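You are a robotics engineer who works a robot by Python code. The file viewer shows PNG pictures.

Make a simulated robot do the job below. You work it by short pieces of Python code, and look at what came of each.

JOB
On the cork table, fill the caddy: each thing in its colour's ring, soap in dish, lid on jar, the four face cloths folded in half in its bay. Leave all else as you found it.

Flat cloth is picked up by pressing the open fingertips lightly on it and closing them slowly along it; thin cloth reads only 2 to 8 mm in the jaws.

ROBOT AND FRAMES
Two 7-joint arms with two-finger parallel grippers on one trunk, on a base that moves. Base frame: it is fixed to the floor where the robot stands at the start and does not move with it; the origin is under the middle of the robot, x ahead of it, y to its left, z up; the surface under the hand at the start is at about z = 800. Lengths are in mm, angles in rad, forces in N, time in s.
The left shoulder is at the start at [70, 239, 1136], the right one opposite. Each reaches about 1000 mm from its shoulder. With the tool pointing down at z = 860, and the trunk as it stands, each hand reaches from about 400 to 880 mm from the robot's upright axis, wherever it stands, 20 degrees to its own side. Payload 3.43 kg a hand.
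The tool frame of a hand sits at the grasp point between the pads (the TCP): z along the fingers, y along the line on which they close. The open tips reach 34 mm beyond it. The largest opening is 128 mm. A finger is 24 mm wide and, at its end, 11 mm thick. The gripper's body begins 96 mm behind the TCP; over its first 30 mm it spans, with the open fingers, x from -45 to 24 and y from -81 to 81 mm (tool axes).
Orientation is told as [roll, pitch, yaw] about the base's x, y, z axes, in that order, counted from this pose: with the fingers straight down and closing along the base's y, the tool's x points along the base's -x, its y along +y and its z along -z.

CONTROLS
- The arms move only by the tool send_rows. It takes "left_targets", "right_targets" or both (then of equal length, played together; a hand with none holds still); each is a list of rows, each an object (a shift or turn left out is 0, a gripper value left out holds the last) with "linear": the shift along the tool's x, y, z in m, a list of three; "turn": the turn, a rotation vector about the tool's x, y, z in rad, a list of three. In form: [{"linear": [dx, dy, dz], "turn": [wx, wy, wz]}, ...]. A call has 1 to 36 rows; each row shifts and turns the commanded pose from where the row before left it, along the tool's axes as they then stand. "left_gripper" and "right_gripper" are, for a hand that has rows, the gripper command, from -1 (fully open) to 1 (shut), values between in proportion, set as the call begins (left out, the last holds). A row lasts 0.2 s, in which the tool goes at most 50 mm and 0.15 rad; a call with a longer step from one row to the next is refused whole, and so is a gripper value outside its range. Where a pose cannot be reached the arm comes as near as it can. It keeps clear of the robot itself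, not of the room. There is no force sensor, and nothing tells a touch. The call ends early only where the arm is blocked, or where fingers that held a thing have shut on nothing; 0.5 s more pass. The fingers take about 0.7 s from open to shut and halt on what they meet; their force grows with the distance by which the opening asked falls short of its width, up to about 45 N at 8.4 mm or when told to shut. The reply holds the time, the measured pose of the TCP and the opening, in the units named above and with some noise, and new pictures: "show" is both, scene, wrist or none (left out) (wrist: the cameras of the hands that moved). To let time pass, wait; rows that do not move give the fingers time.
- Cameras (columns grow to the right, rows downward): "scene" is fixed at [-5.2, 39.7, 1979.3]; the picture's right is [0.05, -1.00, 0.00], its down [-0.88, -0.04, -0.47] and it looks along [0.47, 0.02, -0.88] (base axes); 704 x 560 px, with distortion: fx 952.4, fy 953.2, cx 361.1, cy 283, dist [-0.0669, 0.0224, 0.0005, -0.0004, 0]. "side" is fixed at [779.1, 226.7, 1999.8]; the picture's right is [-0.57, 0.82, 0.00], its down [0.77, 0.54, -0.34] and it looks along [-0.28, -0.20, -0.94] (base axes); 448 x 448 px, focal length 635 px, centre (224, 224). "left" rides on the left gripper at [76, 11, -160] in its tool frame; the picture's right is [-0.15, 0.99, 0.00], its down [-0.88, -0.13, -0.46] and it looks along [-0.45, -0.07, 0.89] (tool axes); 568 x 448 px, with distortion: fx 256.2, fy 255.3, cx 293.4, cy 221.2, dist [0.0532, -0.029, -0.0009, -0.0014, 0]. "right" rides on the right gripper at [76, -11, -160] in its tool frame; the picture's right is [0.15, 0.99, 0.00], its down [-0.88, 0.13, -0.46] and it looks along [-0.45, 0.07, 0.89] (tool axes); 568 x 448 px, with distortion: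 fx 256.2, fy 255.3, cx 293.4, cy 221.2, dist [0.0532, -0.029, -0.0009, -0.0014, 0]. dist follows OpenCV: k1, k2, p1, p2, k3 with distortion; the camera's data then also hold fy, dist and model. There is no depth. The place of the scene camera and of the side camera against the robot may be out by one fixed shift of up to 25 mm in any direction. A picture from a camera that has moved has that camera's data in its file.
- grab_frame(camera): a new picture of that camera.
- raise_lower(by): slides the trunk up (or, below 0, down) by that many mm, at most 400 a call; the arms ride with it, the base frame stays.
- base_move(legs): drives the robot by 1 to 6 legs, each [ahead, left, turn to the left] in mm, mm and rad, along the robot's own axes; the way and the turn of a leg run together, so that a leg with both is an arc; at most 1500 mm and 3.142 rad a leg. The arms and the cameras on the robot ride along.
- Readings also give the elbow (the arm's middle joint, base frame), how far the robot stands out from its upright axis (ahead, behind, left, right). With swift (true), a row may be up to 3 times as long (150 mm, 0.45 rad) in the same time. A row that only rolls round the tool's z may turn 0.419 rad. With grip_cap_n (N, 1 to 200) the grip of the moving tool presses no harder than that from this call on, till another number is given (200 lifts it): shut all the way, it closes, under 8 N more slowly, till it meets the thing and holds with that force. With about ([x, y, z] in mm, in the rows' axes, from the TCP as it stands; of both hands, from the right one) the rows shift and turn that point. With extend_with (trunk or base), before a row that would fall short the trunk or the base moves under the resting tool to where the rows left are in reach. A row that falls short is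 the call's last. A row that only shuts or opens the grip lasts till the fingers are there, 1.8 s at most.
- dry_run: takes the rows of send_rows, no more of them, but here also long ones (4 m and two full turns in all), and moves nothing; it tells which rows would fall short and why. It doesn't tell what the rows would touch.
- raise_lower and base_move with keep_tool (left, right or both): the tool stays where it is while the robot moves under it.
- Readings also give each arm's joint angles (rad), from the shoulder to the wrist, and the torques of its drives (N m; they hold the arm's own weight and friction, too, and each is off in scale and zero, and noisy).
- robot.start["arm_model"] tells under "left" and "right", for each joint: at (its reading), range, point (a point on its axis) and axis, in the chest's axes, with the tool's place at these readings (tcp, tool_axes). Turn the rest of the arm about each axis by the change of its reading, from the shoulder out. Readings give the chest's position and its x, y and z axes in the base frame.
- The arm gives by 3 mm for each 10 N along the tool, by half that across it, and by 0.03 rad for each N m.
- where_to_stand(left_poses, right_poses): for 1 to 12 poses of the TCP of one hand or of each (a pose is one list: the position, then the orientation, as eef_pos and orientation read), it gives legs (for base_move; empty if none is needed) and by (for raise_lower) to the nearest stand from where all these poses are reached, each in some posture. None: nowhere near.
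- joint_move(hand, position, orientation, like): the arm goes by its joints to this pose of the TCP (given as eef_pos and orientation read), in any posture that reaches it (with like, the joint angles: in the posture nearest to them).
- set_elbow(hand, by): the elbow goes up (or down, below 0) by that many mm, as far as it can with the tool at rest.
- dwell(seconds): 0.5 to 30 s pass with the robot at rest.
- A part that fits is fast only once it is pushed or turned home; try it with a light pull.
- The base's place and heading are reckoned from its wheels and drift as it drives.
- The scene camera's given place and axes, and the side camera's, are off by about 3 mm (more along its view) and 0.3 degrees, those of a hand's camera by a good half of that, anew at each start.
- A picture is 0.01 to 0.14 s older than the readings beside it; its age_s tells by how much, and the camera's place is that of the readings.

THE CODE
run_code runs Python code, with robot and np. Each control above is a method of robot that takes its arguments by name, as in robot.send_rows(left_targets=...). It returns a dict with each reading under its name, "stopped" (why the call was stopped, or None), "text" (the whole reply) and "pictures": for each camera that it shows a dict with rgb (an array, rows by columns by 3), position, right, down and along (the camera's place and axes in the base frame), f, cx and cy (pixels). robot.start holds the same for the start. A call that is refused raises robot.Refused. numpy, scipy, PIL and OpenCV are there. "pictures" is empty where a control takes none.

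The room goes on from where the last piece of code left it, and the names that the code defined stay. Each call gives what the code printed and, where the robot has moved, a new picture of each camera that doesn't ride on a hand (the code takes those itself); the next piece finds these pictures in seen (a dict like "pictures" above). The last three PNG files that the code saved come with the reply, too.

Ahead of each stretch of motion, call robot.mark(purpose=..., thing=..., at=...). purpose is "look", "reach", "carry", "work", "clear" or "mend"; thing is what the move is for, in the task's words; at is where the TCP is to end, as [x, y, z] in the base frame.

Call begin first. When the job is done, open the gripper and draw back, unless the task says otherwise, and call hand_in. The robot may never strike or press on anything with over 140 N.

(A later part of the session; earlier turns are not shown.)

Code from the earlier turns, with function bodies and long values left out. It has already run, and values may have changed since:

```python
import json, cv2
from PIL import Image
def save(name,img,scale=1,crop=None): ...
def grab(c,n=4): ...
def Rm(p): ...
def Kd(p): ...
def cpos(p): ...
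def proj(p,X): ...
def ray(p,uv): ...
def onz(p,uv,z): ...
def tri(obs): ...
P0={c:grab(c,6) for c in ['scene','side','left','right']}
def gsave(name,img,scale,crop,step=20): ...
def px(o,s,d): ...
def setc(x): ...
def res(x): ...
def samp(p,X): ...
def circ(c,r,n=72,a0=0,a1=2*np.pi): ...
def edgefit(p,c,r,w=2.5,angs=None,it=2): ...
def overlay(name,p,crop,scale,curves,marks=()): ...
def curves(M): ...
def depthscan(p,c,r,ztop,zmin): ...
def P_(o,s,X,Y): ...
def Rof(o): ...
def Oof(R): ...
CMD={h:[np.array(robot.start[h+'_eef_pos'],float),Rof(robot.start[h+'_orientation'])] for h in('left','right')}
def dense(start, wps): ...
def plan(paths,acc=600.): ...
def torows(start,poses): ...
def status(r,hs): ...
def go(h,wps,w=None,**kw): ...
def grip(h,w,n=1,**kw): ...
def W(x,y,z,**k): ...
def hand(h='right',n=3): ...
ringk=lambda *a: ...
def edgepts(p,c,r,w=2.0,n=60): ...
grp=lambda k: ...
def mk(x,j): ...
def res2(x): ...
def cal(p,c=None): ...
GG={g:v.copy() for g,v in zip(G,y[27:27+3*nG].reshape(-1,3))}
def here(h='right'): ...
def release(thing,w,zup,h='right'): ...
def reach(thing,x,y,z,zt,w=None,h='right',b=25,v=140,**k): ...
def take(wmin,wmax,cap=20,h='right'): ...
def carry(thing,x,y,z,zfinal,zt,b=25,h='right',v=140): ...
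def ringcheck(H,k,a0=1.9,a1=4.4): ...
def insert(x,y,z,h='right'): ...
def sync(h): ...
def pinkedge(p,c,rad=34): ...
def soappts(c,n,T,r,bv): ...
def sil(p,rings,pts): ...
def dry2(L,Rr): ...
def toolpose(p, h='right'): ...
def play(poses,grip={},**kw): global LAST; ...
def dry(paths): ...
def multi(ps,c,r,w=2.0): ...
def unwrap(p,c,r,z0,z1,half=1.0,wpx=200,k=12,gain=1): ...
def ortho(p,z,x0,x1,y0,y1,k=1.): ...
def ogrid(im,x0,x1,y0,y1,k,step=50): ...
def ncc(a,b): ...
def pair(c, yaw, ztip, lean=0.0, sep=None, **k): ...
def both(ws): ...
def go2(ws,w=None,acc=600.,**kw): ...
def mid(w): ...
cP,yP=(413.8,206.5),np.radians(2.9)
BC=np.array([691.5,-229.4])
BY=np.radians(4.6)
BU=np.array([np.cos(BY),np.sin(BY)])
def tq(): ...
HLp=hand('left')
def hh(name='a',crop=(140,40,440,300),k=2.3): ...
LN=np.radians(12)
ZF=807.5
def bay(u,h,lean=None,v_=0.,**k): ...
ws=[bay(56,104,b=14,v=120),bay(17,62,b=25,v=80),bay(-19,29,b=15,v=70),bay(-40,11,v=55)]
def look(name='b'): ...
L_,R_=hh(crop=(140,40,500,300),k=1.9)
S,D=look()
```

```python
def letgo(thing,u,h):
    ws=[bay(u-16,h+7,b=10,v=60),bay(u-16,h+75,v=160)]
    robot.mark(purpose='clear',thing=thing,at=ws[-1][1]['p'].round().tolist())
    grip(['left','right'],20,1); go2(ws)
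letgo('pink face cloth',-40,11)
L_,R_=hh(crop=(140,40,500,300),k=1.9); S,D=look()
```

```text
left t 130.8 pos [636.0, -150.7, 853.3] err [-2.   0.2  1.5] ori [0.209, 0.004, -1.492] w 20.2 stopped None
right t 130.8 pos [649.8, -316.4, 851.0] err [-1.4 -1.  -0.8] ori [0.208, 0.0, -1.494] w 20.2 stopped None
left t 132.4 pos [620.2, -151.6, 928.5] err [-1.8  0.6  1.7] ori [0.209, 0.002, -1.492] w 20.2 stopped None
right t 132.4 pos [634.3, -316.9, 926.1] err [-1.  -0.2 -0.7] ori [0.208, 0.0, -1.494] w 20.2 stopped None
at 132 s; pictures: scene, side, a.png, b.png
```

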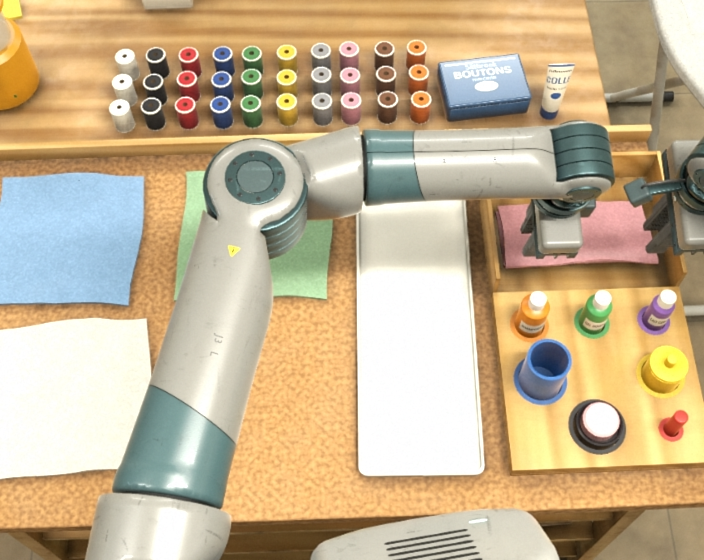

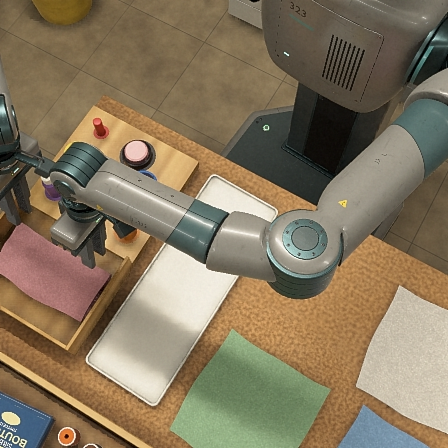

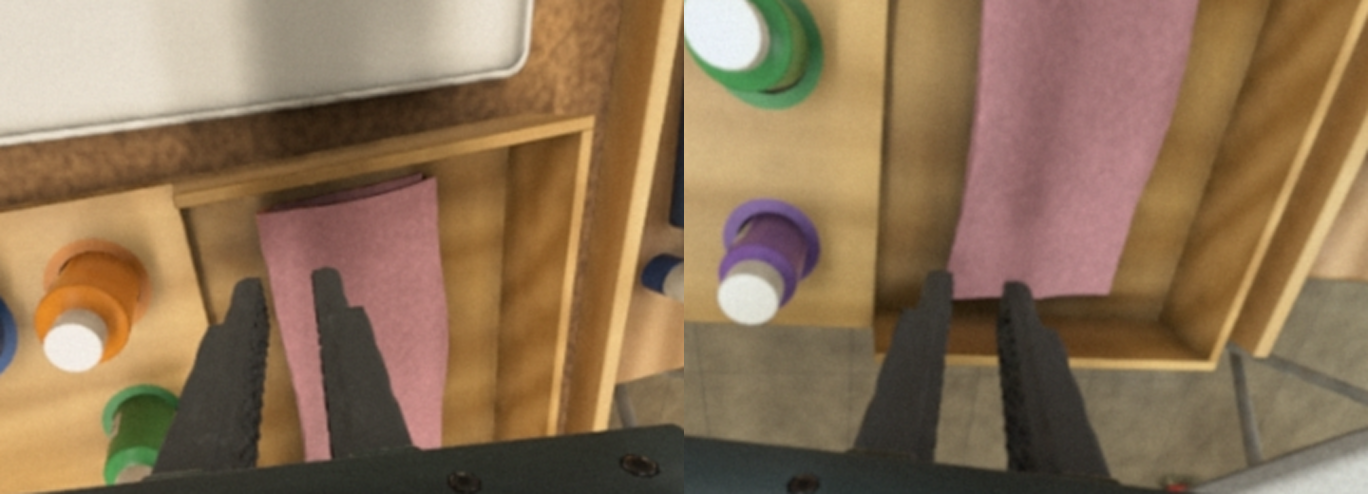

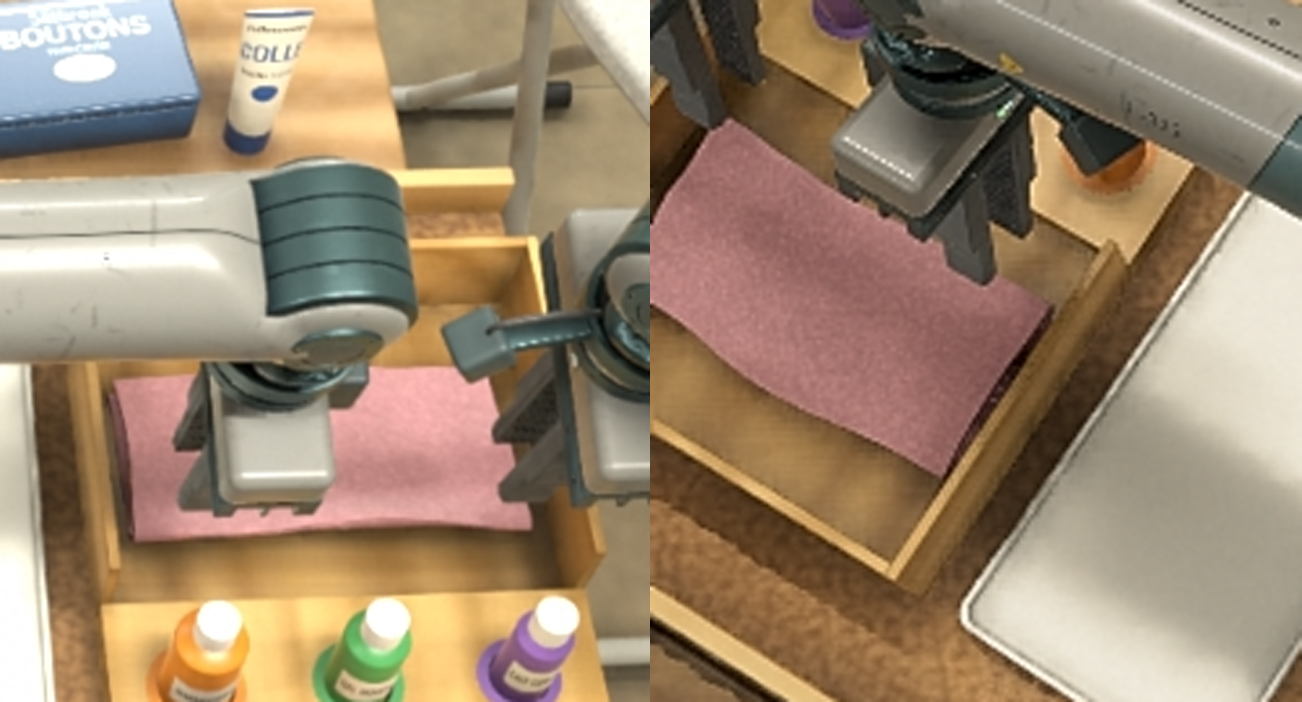

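```python
print('FL',tri([(S,P_((454,60),2.6,114,380)),(D,P_((0,190),3.62,944-650,476)),(L_,P_((140,40),1.9,436,177))]))
print('NL',tri([(S,P_((454,60),2.6,137,541)),(D,P_((0,190),3.62,1050-650,306)),(L_,P_((140,40),1.9,258,214))]))
print('FR',tri([(S,P_((454,60),2.6,488,368)),(R_,P_((140,40),1.9,1110-684,294))]))
cG,yG=(679.3,228.3),np.radians(2.9)
def onto(thing,c,yaw,pre=[]):
    ws=pre+[pair(c,yaw,895,b=50),pair(c,yaw,815,v=130),pair(c,yaw,802.5,v=35)]
    d=dry(both(ws)); print(d); assert 'every row' in d
    robot.mark(purpose='reach',thing=thing,at=ws[-1][1]['p'].round().tolist())
    go2(ws,w=50); tq()
onto('green face cloth',cG,yG)
L_,R_=hh()
```

```text
FL (array([ 729.6, -119.7,  817.8]), [array([-0.1,  0.2]), array([-0.5, -0.2]), array([-0. , -0.7])])
NL (array([ 626.7, -129.5,  820.6]), [array([-0.1,  0.1]), array([ 0.1, -0.1]), array([0.3, 0.1])])
FR (array([ 802.2, -357.1,  735.5]), [array([-0.1,  0. ]), array([-0. ,  0.1])])
every row is in reach
left t 136.2 pos [673.2, 313.1, 838.9] err [-1.9  2.4  2.4] ori [-0.003, 0.0, -1.52] w 50.2 stopped None
right t 136.2 pos [683.8, 147.5, 838.4] err [0.3 1.6 1.9] ori [0.0, -0.003, -1.52] w 50.2 stopped None
[22.62, -0.39, 9.22, 3.12, -0.1, 0.22, 0.01] [28.12, -2.66, 6.43, 1.43, -0.56, 0.05, -0.1]
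at 136 s; pictures: scene, side, a.png
```

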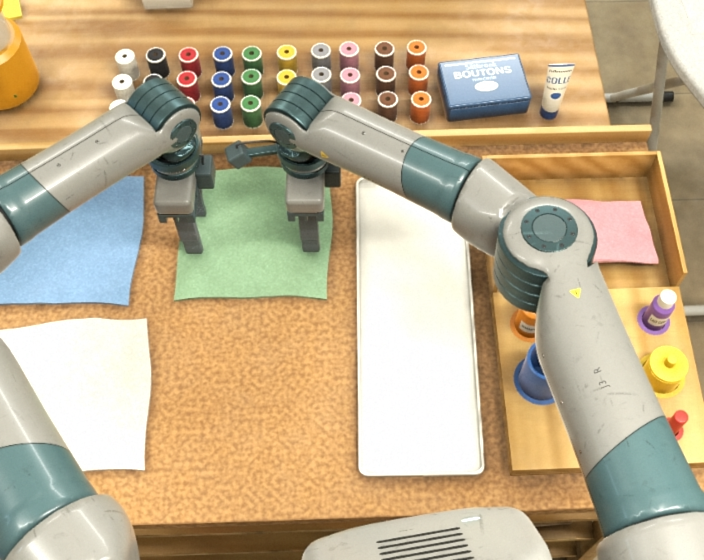

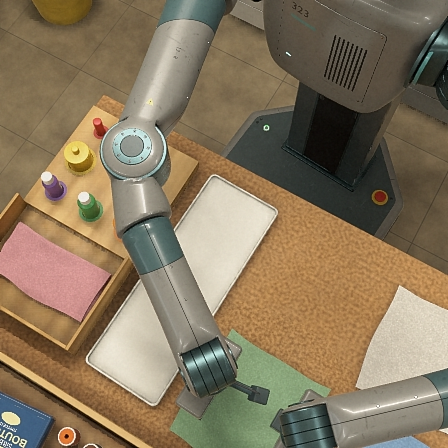

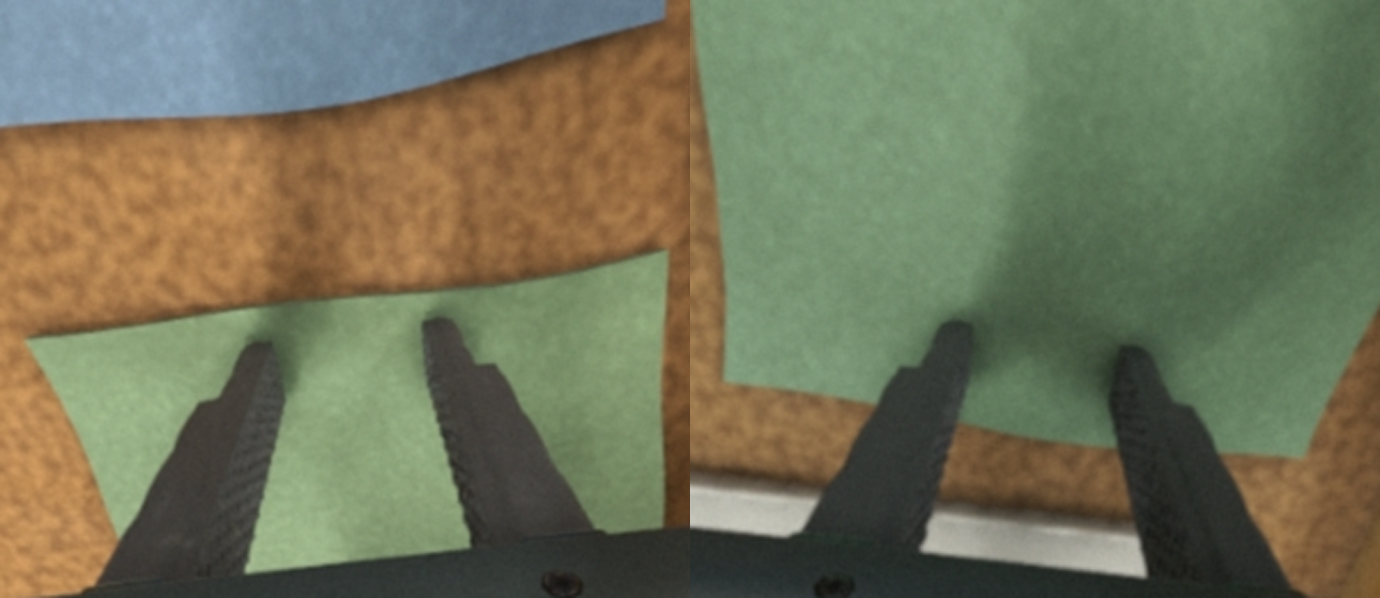

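```python
robot.mark(purpose='work',thing='green face cloth',at=here().round().tolist())
play({'left':[(here('left')+[0,0,-1.0],CMD['left'][1])],'right':[tuple(CMD['right'])]})
grip(['left','right'],0,1,grip_cap_n=20); tq()
L_,R_=hh()
```

```text
left t 136.6 pos [673.2, 313.1, 838.5] err [-1.9  2.4  3. ] ori [-0.002, 0.0, -1.52] w 50.2 stopped None
right t 136.6 pos [683.8, 147.5, 838.2] err [0.3 1.6 1.7] ori [0.002, -0.003, -1.52] w 50.2 stopped None
left t 140.1 pos [673.1, 312.8, 838.3] err [-2.   2.1  2.8] ori [0.0, -0.005, -1.522] w 5.1 stopped None
right t 140.1 pos [683.6, 147.4, 838.1] err [0.1 1.5 1.6] ori [0.0, 0.002, -1.519] w 5.1 stopped None
[21.77, -0.45, 8.67, 2.96, 0.05, -0.03, 0.07] [27.57, -1.93, 6.84, 1.74, -0.59, -0.33, -0.12]
at 140 s; pictures: scene, side, a.png
```

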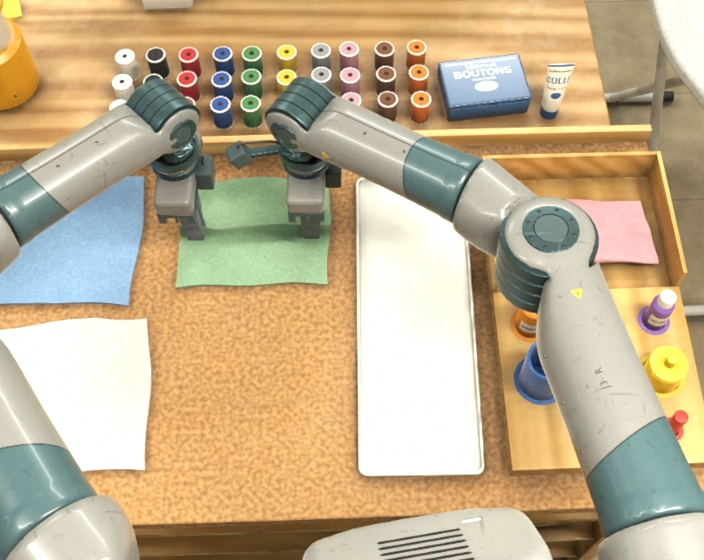

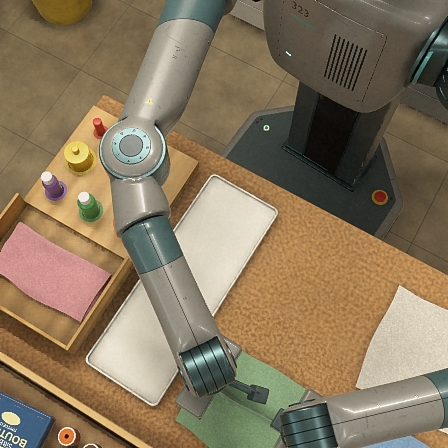

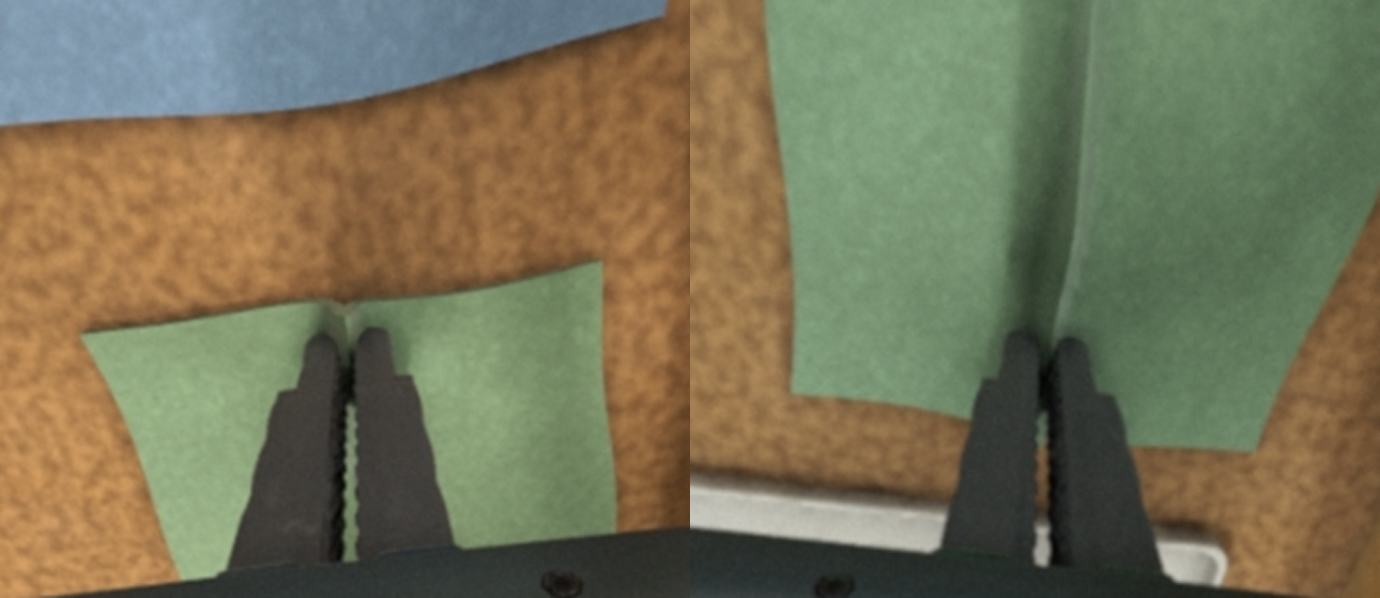

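```python
def laydown(h0,du): return [bay(50+du,104+h0,b=14,v=130),bay(14+du,62+h0,b=25,v=80),bay(-21+du,29+h0,b=15,v=70),bay(-42+du,11+h0,v=55)]
ws=[pair(cG,yG,995,LN*.3,b=70,v=150),pair(BC+BU*49,BY,1003,LN,b=30,v=200)]+laydown(10.5,-1)
d=dry(both(ws)); print(d); assert 'every row' in d
robot.mark(purpose='carry',thing='green face cloth',at=ws[-1][1]['p'].round().tolist())
po=plan(both(ws),300); print(len(po['left']))
play(po); tq()
L_,R_=hh(crop=(140,40,500,300),k=1.9); S,D=look()
```

```text
every row is in reach
33
left t 147.3 pos [632.9, -150.5, 864.3] err [-2.1  0.7  2. ] ori [0.209, -0.003, -1.492] w 4.8 stopped None
right t 147.3 pos [646.9, -315.6, 862.8] err [-1.3  0.   0.5] ori [0.208, 0.002, -1.498] w 5.1 stopped None
[25.14, 0.13, 9.48, 1.93, -0.19, -0.23, -0.08] [23.36, 0.39, 9.88, 1.95, -0.82, -0.17, -0.01]
at 147 s; pictures: scene, side, a.png, b.png
```

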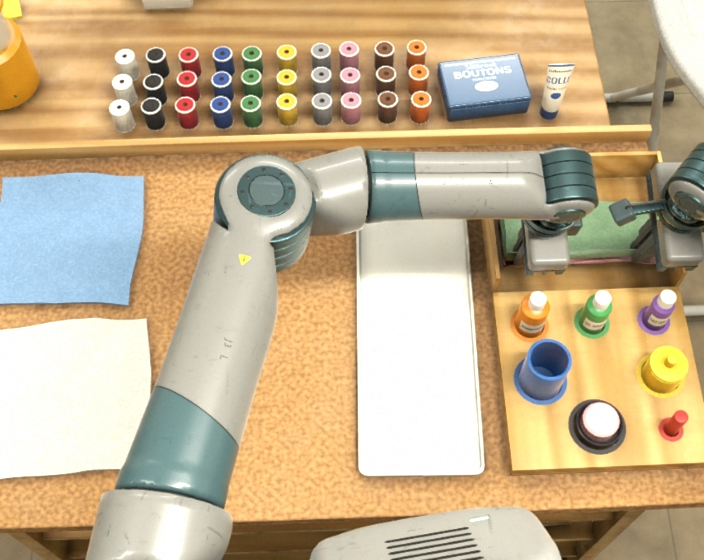

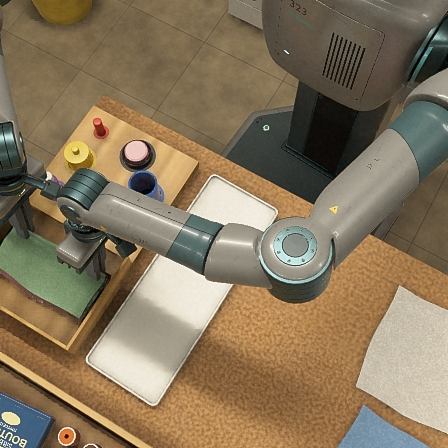

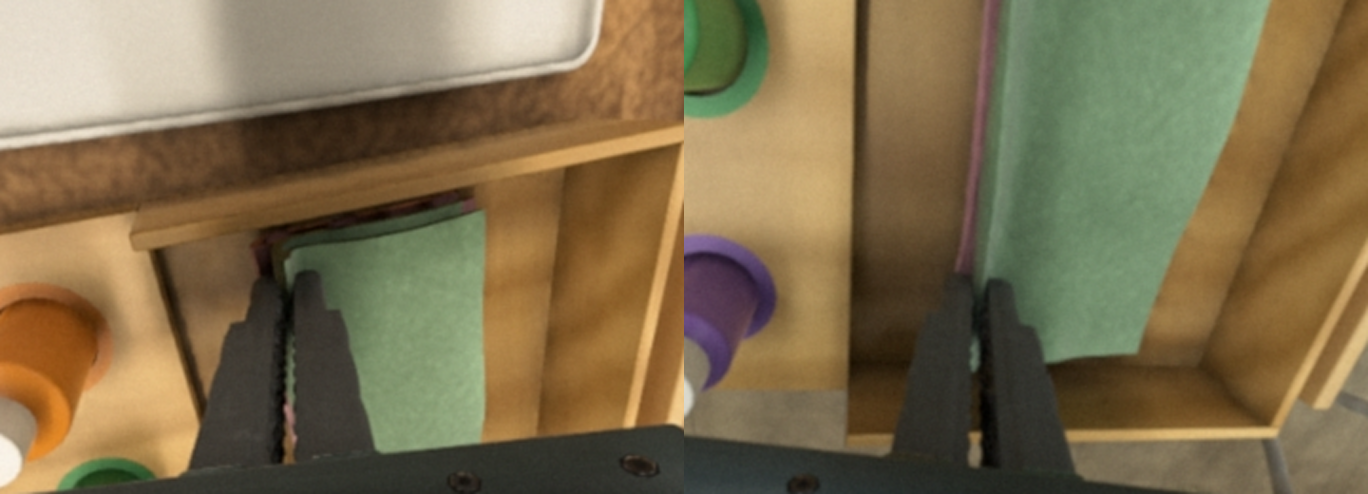

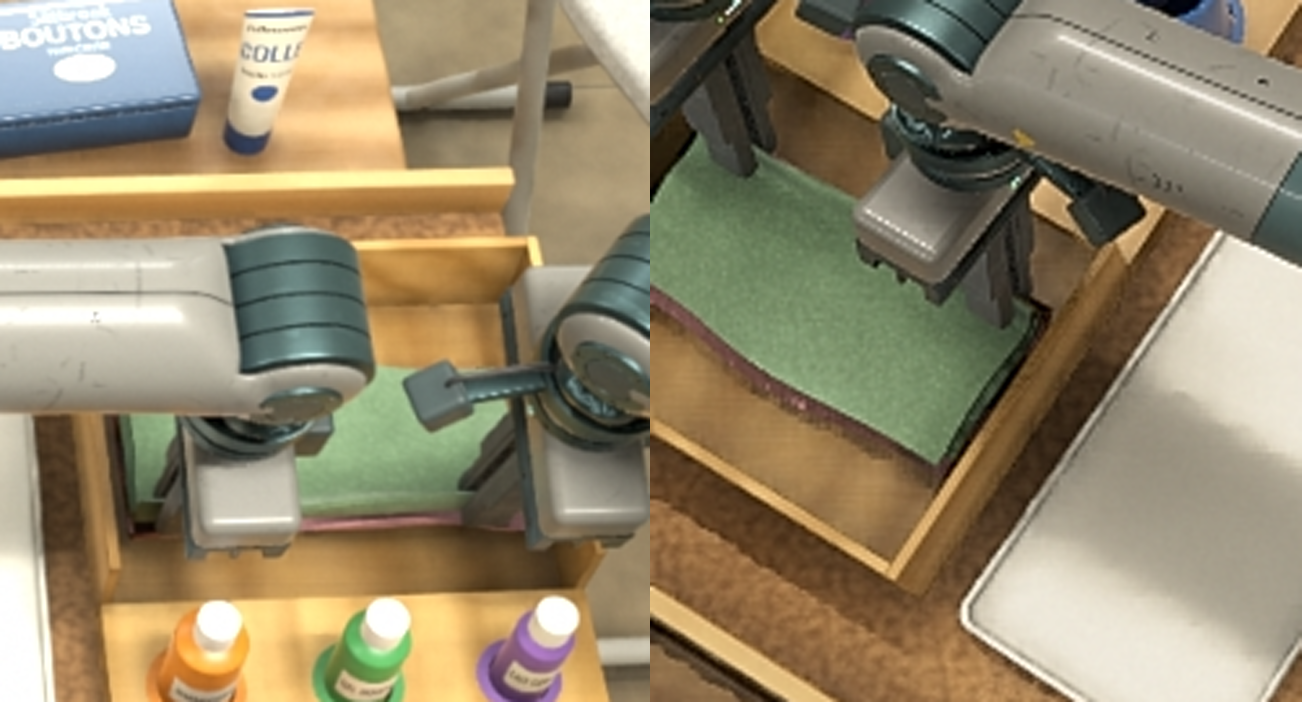

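```python
letgo('green face cloth',-43,21.5)
L_,R_=hh(crop=(140,40,500,300),k=1.9); S,D=look()
cW,yW=np.array([416.6,453.6]),np.radians(7.7); cB,yB=np.array([657.4,503.4]),np.radians(2.9)
for nm,c,yw in (('white',cW,yW),('blue',cB,yB)):
    for s in ((0,60,100,130,160,200) if nm=='white' else (200,230,260,290,320)):
        cc=c-[0,s]
        print(nm,s,dry(both([pair(cc,yw,895),pair(cc,yw,802),pair(cc,yw,995)]))[:260])
```

```text
left t 148.5 pos [633.0, -151.2, 864.1] err [-2.  -0.   1.8] ori [0.208, -0.002, -1.492] w 19.8 stopped None
right t 148.5 pos [646.8, -316.6, 862.4] err [-1.4 -1.   0.1] ori [0.208, 0.003, -1.498] w 19.8 stopped None
left t 150.1 pos [617.3, -152.8, 939.5] err [-1.7 -0.3  2.2] ori [0.208, -0.002, -1.492] w 19.8 stopped None
right t 150.1 pos [631.4, -317.3, 937.4] err [-0.9 -0.4  0.1] ori [0.208, 0.003, -1.498] w 19.8 stopped None
white 0 right hand would fall short: row 16, 17, 23, 24 (row 16: joint 2 at its end (1 is at the shoulder); short by 40.0 mm and 0.017 rad; no clear posture reaches the last pose from here; it does with the base 0.0 mm ahead and 100.0 to the left and the trunk moved b
white 60 right hand would fall short: row 16, 22, 23 (row 16: joint 2 at its end (1 is at the shoulder); short by 16.0 mm and 0.0 rad; no clear posture reaches the last pose from here; it does with the base 71.0 mm ahead and 71.0 to the left and the trunk moved by 300.
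white 100 every row is in reach
white 130 every row is in reach
white 160 every row is in reach
white 200 every row is in reach
blue 200 right hand would fall short: row 19 (row 19: joint 2 at its end (1 is at the shoulder); short by 20.0 mm and 0.0 rad; the last pose is in reach with the trunk moved by 150.0 mm; with extend_with the robot looks for a place from which the rows are in reach)
blue 230 every row is in reach
blue 260 every row is in reach
blue 290 every row is in reach
blue 320 every row is in reach
at 150 s; pictures: scene, side, a.png, b.png
```

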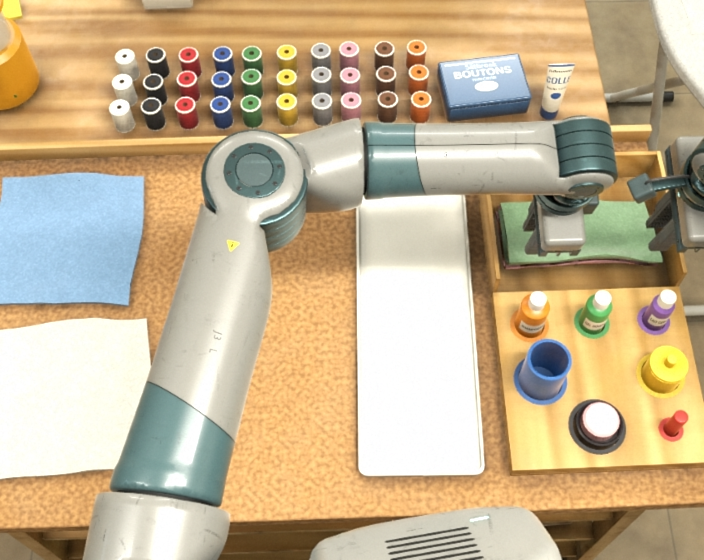

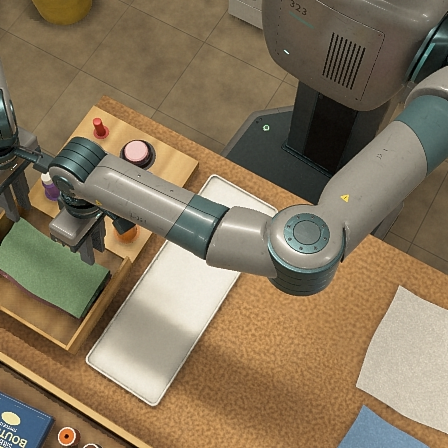

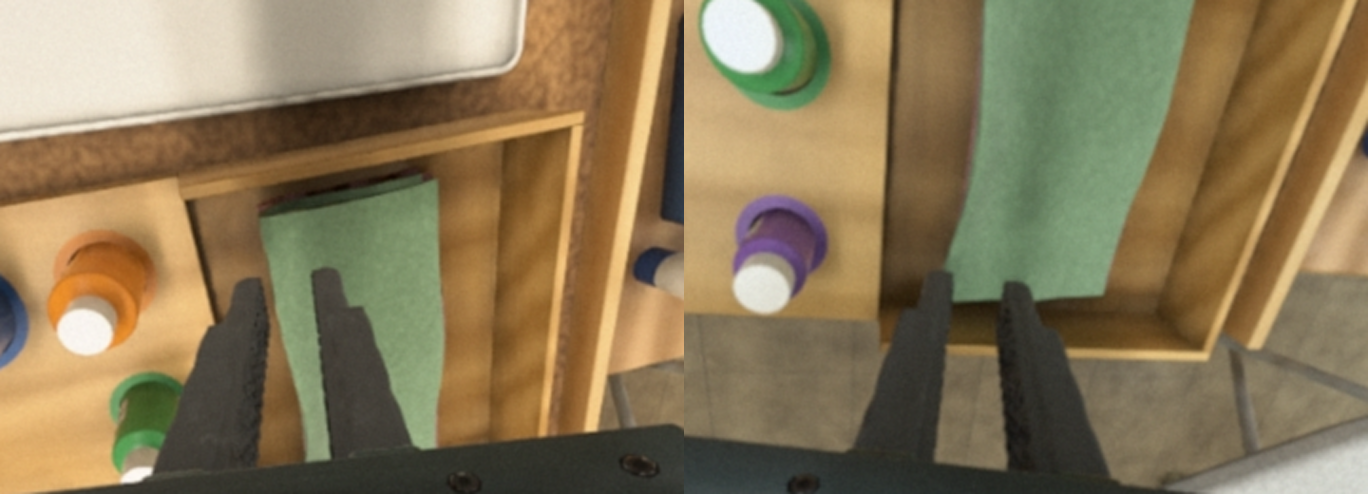

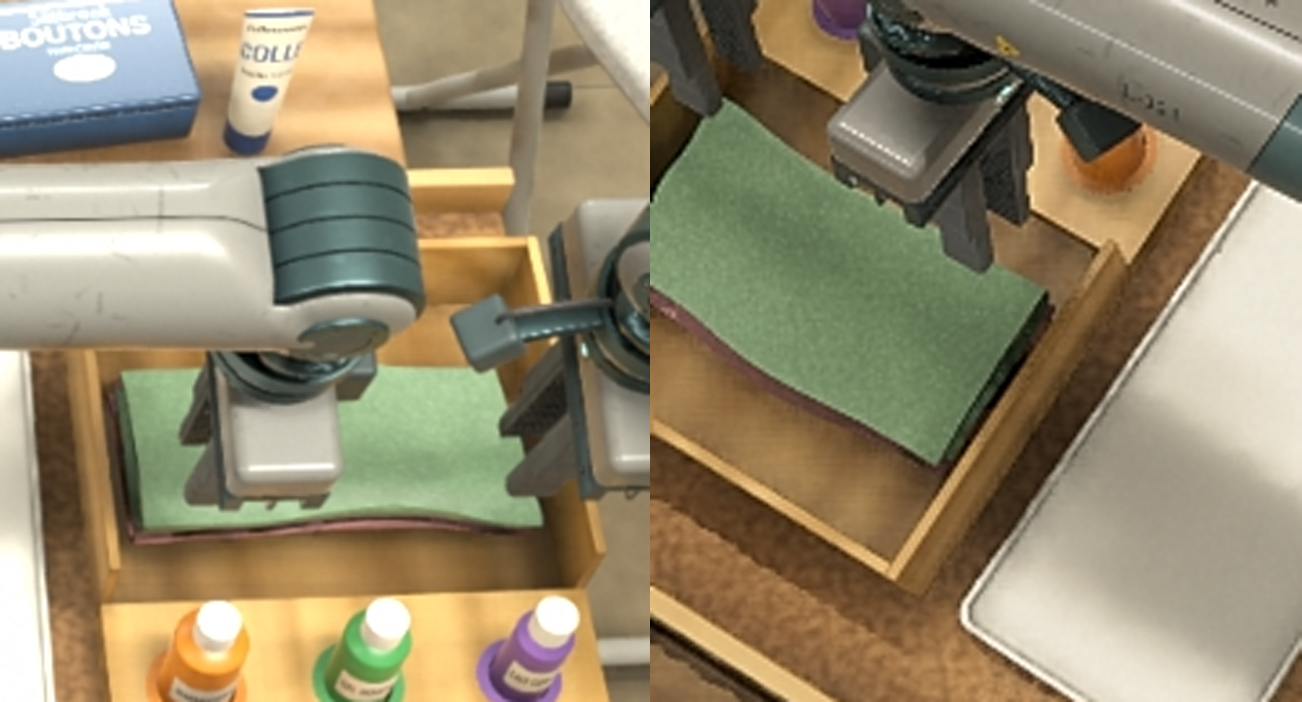

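```python
print('FL',tri([(S,P_((454,60),2.6,122,371)),(D,P_((0,190),3.62,938-650,465)),(L_,P_((140,40),1.9,437,180))]))
print('NL',tri([(S,P_((454,60),2.6,144,529)),(D,P_((0,190),3.62,1044-650,292)),(L_,P_((140,40),1.9,261,218))]))
def sh(ws,s): return [tuple({**w,'p':w['p']-[0,s,0]} for w in pr) for pr in ws]
for s in (40,60,80,100):
    for ln in (12,20,26):
        l=np.radians(ln)
        ws=[pair(BC+BU*0+[0,200],BY,1003,l),pair(BC+BU*46,BY,1003,l),bay(47,125,l),bay(11,83,l*.8),bay(-24,50,LN),bay(-45,32)]
        print(s,ln,dry(both(sh(ws,s)))[:150])
gsave('a',cal(grab('scene',3))['rgb'],2,(0,440,704,560))
gsave('b',np.clip(HLp['rgb']*1.8,0,255).astype(np.uint8),3,(0,0,200,360))
```

```text
FL (array([ 727.3, -122.6,  830. ]), [array([-0.1,  0.6]), array([-0.6, -0.3]), array([ 0.6, -1.1])])
NL (array([ 624.5, -131.5,  838.1]), [array([0.4, 0.1]), array([ 0.1, -0.1]), array([ 0.4, -0.6])])
40 12 every row is in reach
40 20 every row is in reach
40 26 every row is in reach
60 12 every row is in reach
60 20 every row is in reach
60 26 every row is in reach
80 12 left hand would fall short: row 10 (row 10: joint 2 at its end (1 is at the shoulder); short by 29.0 mm and 0.0 rad; the last pose is in reach with th
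80 20 every row is in reach
80 26 every row is in reach
100 12 left hand would fall short: row 8, 9 (row 8: joint 2 at its end (1 is at the shoulder); short by 5.0 mm and 0.0 rad; the last pose is in reach with th
100 20 left hand would fall short: row 9 (row 9: joint 2 at its end (1 is at the shoulder); short by 13.0 mm and 0.0 rad; the last pose is in reach with the 
100 26 every row is in reach
at 150 s; pictures: scene, side, a.png, b.png
```

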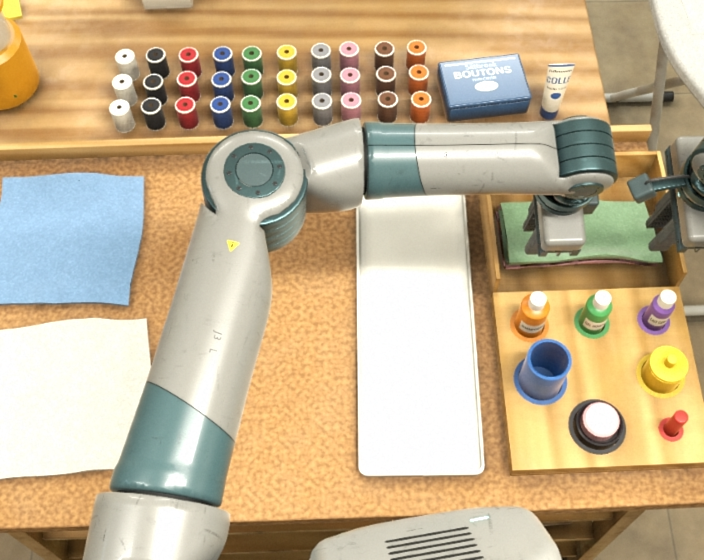

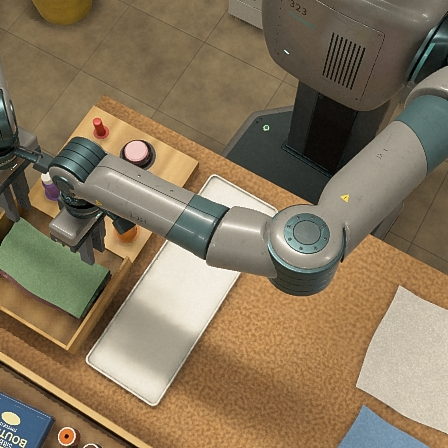

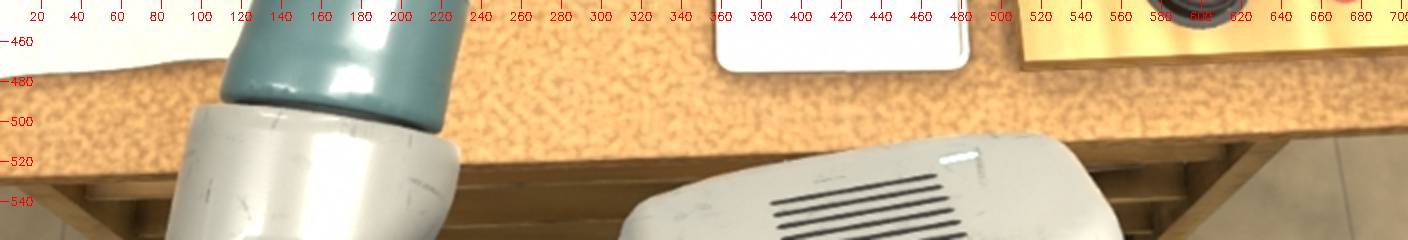

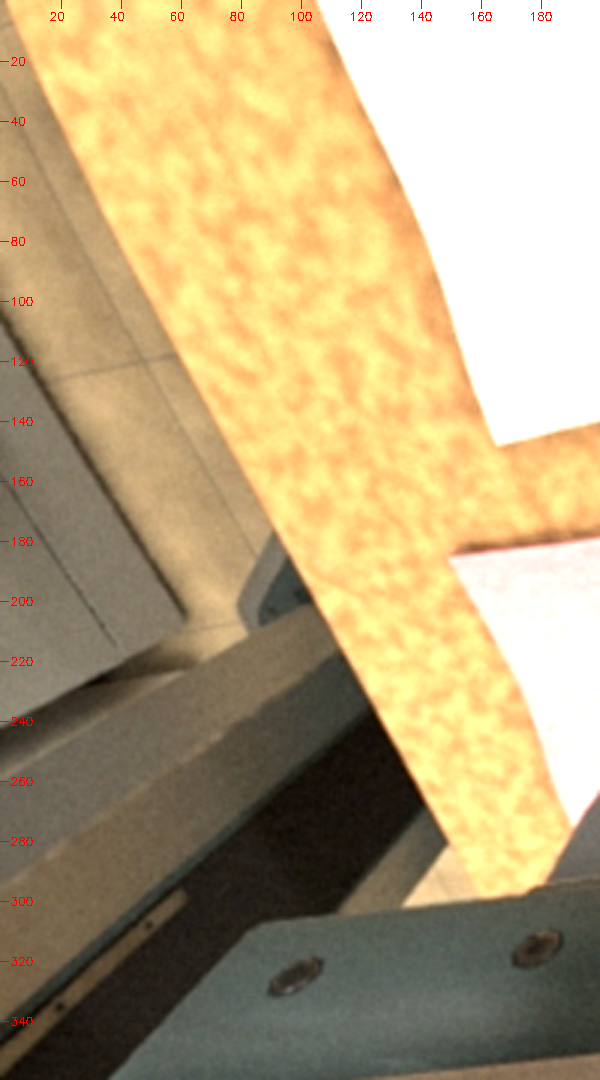

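```python
L_=hand('left',10); R_=hand('right',10)
BV=np.array([-BU[1],BU[0]])
def patch(p,u,v,z,hu=8,hv=22,k=1.5):
    U,V=np.meshgrid(np.arange(u-hu,u+hu,1/k),np.arange(v-hv,v+hv,1/k),indexing='ij')
    X=np.c_[BC+np.outer(U.ravel(),BU)+np.outer(V.ravel(),BV),np.full(U.size,z)]
    a=samp(p,X).mean(1).reshape(U.shape).astype(np.float32); a=cv2.GaussianBlur(a,(0,0),1.2)-cv2.GaussianBlur(a,(0,0),6); return a/np.sqrt((a*a).sum())
def height(pa,pb,u,v,zs=np.arange(805,880,.5)):
    sc=[(patch(pa,u,v,z)*patch(pb,u,v,z)).sum() for z in zs]; i=int(np.argmax(sc)); return float(zs[i]),round(float(sc[i]),2)
for v in (10,-15):
    print(v,[(u,*height(L_,R_,u,v)) for u in (-45,-35,-22,-10,5,20,33,70)])
Image.fromarray(np.hstack([L_['rgb'],R_['rgb']])).save('a.png')
```

```text
10 [(-45, 844.5, 0.6), (-35, 805.0, 0.57), (-22, 868.5, 0.22), (-10, 829.5, 0.17), (5, 826.0, 0.4), (20, 827.5, 0.88), (33, 829.0, 0.88), (70, 838.0, 0.8)]
-15 [(-45, 847.5, 0.54), (-35, 847.5, 0.42), (-22, 865.5, 0.24), (-10, 879.5, 0.14), (5, 827.5, 0.52), (20, 863.5, 0.9), (33, 846.0, 0.92), (70, 816.0, 0.75)]
at 150 s; pictures: a.png
```

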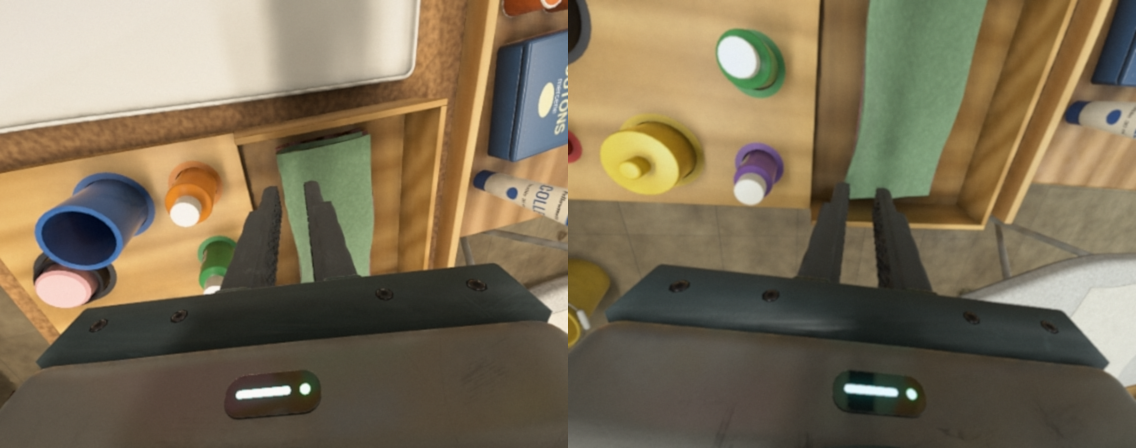

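```python
def sh(ws,s,dz=0,dx=0): return [tuple({**w,'p':w['p']-[dx,s,dz]} for w in pr) for pr in ws]
def ok(ws): 
    d=dry(both(ws)); return 'ok' if 'every row' in d else d[d.find('short by'):][:17]
def baypath(l): return [pair(BC+BU*0+[0,200],BY,1003,l),pair(BC+BU*46,BY,1003,l),bay(47,125,l),bay(11,85,(l+LN)/2),bay(-24,54,LN),bay(-45,38)]
for dz in (0,100,200):
    print('dz',dz)
    print(' white',[(s,ok(sh([pair(cW,yW,895),pair(cW,yW,802),pair(cW,yW,900),pair(cW+[60,-100],yW,995)],s,dz))) for s in (50,70,80,90,100)])
    print(' blue',[(s,ok(sh([pair(cB,yB,895),pair(cB,yB,802),pair(cB,yB,900),pair(cB+[0,-100],yB,995)],s,dz))) for s in (160,180,200,220)])
    for ln in (15,22): print(' bay',ln,[(s,ok(sh(baypath(np.radians(ln)),s,dz))) for s in (70,80,90,100,110,130)])
```

```text
dz 0
 white [(50, 'short by 28.0 mm '), (70, 'short by 6.0 mm a'), (80, 'ok'), (90, 'ok'), (100, 'ok')]
 blue [(160, 'short by 34.0 mm '), (180, 'short by 17.0 mm '), (200, 'ok'), (220, 'ok')]
 bay 15 [(70, 'ok'), (80, 'short by 10.0 mm '), (90, 'short by 19.0 mm '), (100, 'short by 28.0 mm '), (110, 'short by 3.0 mm a'), (130, 'short by 27.0 mm ')]
 bay 22 [(70, 'ok'), (80, 'ok'), (90, 'ok'), (100, 'short by 8.0 mm a'), (110, 'short by 18.0 mm '), (130, 'short by 7.0 mm a')]
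dz 100
 white [(50, 'short by 10.0 mm '), (70, 'short by 6.0 mm a'), (80, 'ok'), (90, 'ok'), (100, 'ok')]
 blue [(160, 'short by 36.0 mm '), (180, 'short by 20.0 mm '), (200, 'short by 23.0 mm '), (220, 'ok')]
 bay 15 [(70, 'ok'), (80, 'ok'), (90, 'short by 11.0 mm '), (100, 'short by 27.0 mm '), (110, 'short by 28.0 mm '), (130, 'short by 17.0 mm ')]
 bay 22 [(70, 'ok'), (80, 'ok'), (90, 'ok'), (100, 'short by 23.0 mm '), (110, 'short by 11.0 mm '), (130, 'short by 32.0 mm ')]
dz 200
 white [(50, 'short by 10.0 mm '), (70, 'short by 27.0 mm '), (80, 'short by 4.0 mm a'), (90, 'short by 4.0 mm a'), (100, 'ok')]
 blue [(160, 'short by 17.0 mm '), (180, 'short by 32.0 mm '), (200, 'short by 17.0 mm '), (220, 'short by 41.0 mm ')]
 bay 15 [(70, 'short by 7.0 mm a'), (80, 'short by 6.0 mm a'), (90, 'short by 12.0 mm '), (100, 'short by 21.0 mm '), (110, 'short by 31.0 mm '), (130, 'short by 18.0 mm ')]
 bay 22 [(70, 'ok'), (80, 'ok'), (90, 'short by 43.0 mm '), (100, 'short by 5.0 mm a'), (110, 'short by 15.0 mm '), (130, 'short by 33.0 mm ')]
at 150 s; pictures: scene, side
```

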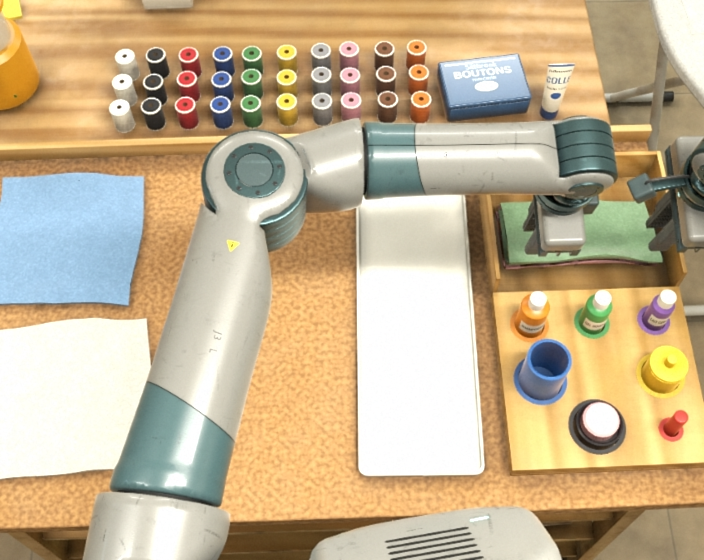

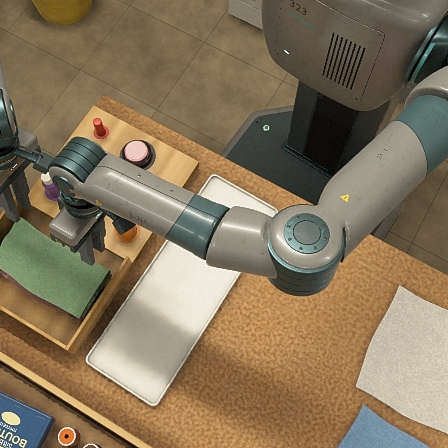

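```python
def rect(x0,x1,y0,y1,z,n=30):
    c=np.array([[x0,y0],[x1,y0],[x1,y1],[x0,y1],[x0,y0]],float); return np.vstack([np.c_[np.linspace(a,b,n),np.full(n,z)] for a,b in zip(c[:-1],c[1:])])
D0=cal(P0['side'])
i1=overlay(None,D0,(200,0,448,300),3,[rect(-300,230,250,540,0)])
Hx=dict(HLp); Hx['rgb']=np.clip(HLp['rgb']*1.6,0,255).astype(np.uint8)
i2=overlay(None,Hx,(0,0,200,300),3,[rect(-300,230,250,540,0)])
Image.fromarray(np.hstack([i1,i2])).save('a.png')
print(onz(D0,[(412,100),(447,116),(260,35)],0), onz(HLp,[(62,206),(0,105)],0), onz(D0,[(403,205),(380,235),(252,113),(224,152)],170))
```

```text
[[-601.4  102.8    0. ]
 [-615.7  237.1   -0. ]
 [-519.4 -501.1    0. ]] [[-576.1   14.1    0. ]
 [-607.5  404.5   -0. ]] [[-143.2  273.8  170. ]
 [ -17.3  265.   170. ]
 [-142.9 -290.6  170. ]
 [  25.3 -284.5  170. ]]
at 150 s; pictures: a.png
```

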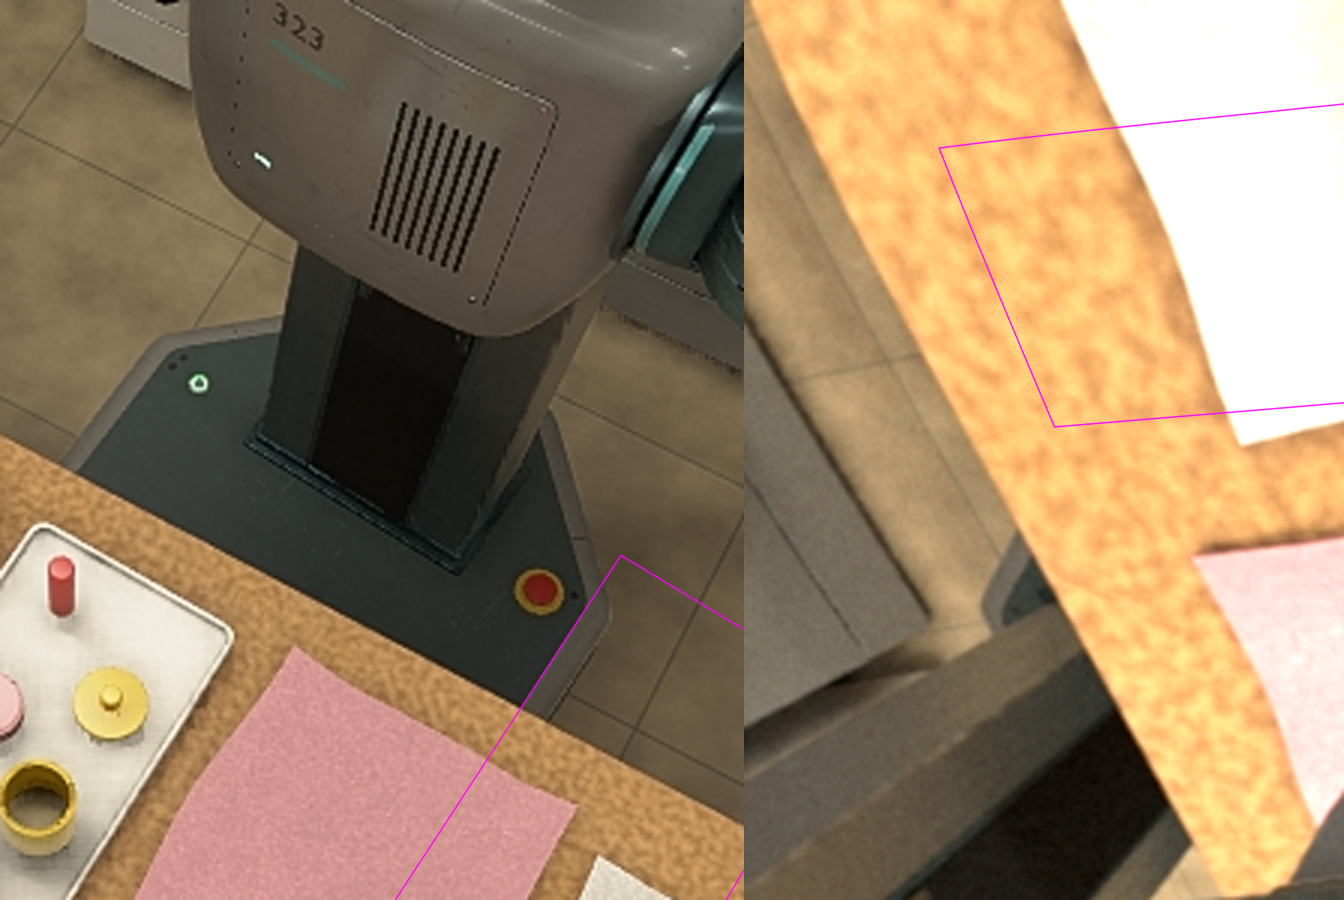

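```python
robot.mark(purpose='reach',thing='blue face cloth',at=pair(cB,yB,802.5)[1]['p'].round().tolist())
r=robot.base_move(legs=[[0,235,0]]); LAST=r; print(r['text'])
for c_ in ('scene','side'):
    p=robot.grab_frame(camera=c_)['pictures'][c_]; print(c_,p['position'],p['right'].tolist())
```

```text
t: 152.3
left_eef_pos: [616.0, 80.3, 939.6]
left_orientation: [0.208, -0.003, -1.498]
left_width: 19.8
left_joint angles: [1.702, -0.072, -1.653, 1.391, 1.503, -1.494, -0.024]
left_joint torques: [25.24, -0.07, 9.77, 1.12, -0.32, 0.11, -0.07]
left_elbow: [492.0, 409.0, 1191.0]
right_eef_pos: [629.0, -84.6, 937.3]
right_orientation: [0.208, 0.002, -1.503]
right_width: 19.8
right_joint angles: [1.613, 0.942, -1.536, 1.861, -1.686, 1.487, -0.723]
right_joint torques: [23.88, -1.12, 10.37, 0.8, -0.73, -0.26, -0.06]
right_elbow: [345.0, -333.0, 1151.0]
trunk travel left (down, up): [-618.0, 322.0]
robot x, y, heading: [-2.7, 233.2, -0.005]
stands out: [680.0, 300.0, 300.0, 640.0]
chest position: [4.4, 233.9, 1137.7]
chest axes: [[1.0, -0.005, -0.0045], [0.005, 1.0, 0.0012], [0.0044, -0.0012, 1.0]]
scene [  -5.2   39.7 1979.3] [0.0488, -0.9988, 0.0]
side [ 779.1  226.7 1999.8] [-0.5739, 0.8189, 0.0]
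at 152 s; pictures: scene, side
```

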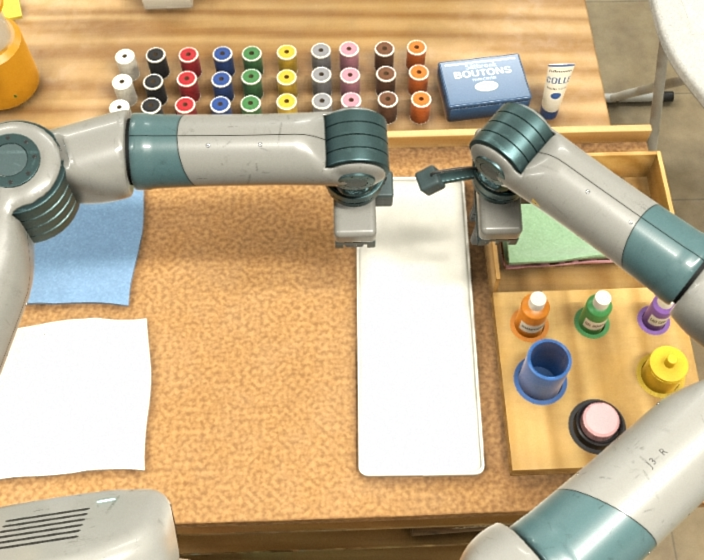

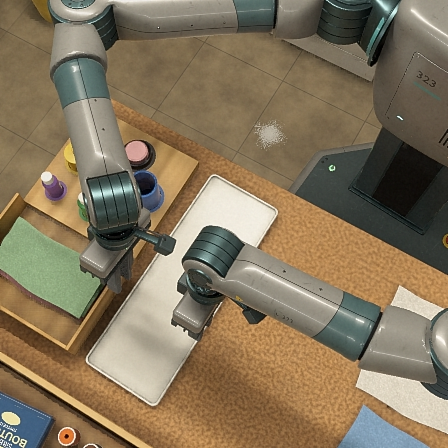

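```python
def resync(r):
    for h in('left','right'): CMD[h]=[np.array(r[h+'_eef_pos'],float),Rof(r[h+'_orientation'])]
resync(r)
Sref=cal(grab('scene',6))
def hp_(a):
    a=a.astype(np.float32).mean(2); return cv2.GaussianBlur(a,(0,0),1.5)-cv2.GaussianBlur(a,(0,0),8)
def shift(p,ref,z,x0,x1,y0,y1,m=12,k=2):
    a=hp_(ortho(p,z,x0,x1,y0,y1,k)); b=hp_(ortho(ref,z,x0-m,x1+m,y0-m,y1+m,k))
    R_=cv2.matchTemplate(b,a,cv2.TM_CCOEFF_NORMED); _,mx,_,(j,i)=cv2.minMaxLoc(R_)
    return np.array([-(i/k-m),-(j/k-m)]),round(mx,2)   # true minus told
L_=hand('left',4); R_=hand('right',4)
Image.fromarray(np.hstack([L_['rgb'],R_['rgb']])).save('a.png')
for bx in [(450,520,110,180),(520,590,110,180),(590,650,110,180),(500,570,180,240)]: print(bx,shift(L_,Sref,800,*bx))
print('ring',edgefit(R_,GG['orange'],26.3,4,np.linspace(0,2.4,30)))
Dn=cal(grab('side',4)); gsave('b',Dn['rgb'],6,(230,95,330,175))
```

```text
(450, 520, 110, 180) (array([1.5, 3. ]), 0.98)
(520, 590, 110, 180) (array([2., 3.]), 0.96)
(590, 650, 110, 180) (array([2., 3.]), 0.95)
(500, 570, 180, 240) (array([1.5, 3.5]), 0.41)
ring (array([ 537.5, -160.7,  824.9]), np.float64(26.02257518960412), np.float64(0.20829242476233567), 30)
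at 152 s; pictures: a.png, b.png
```

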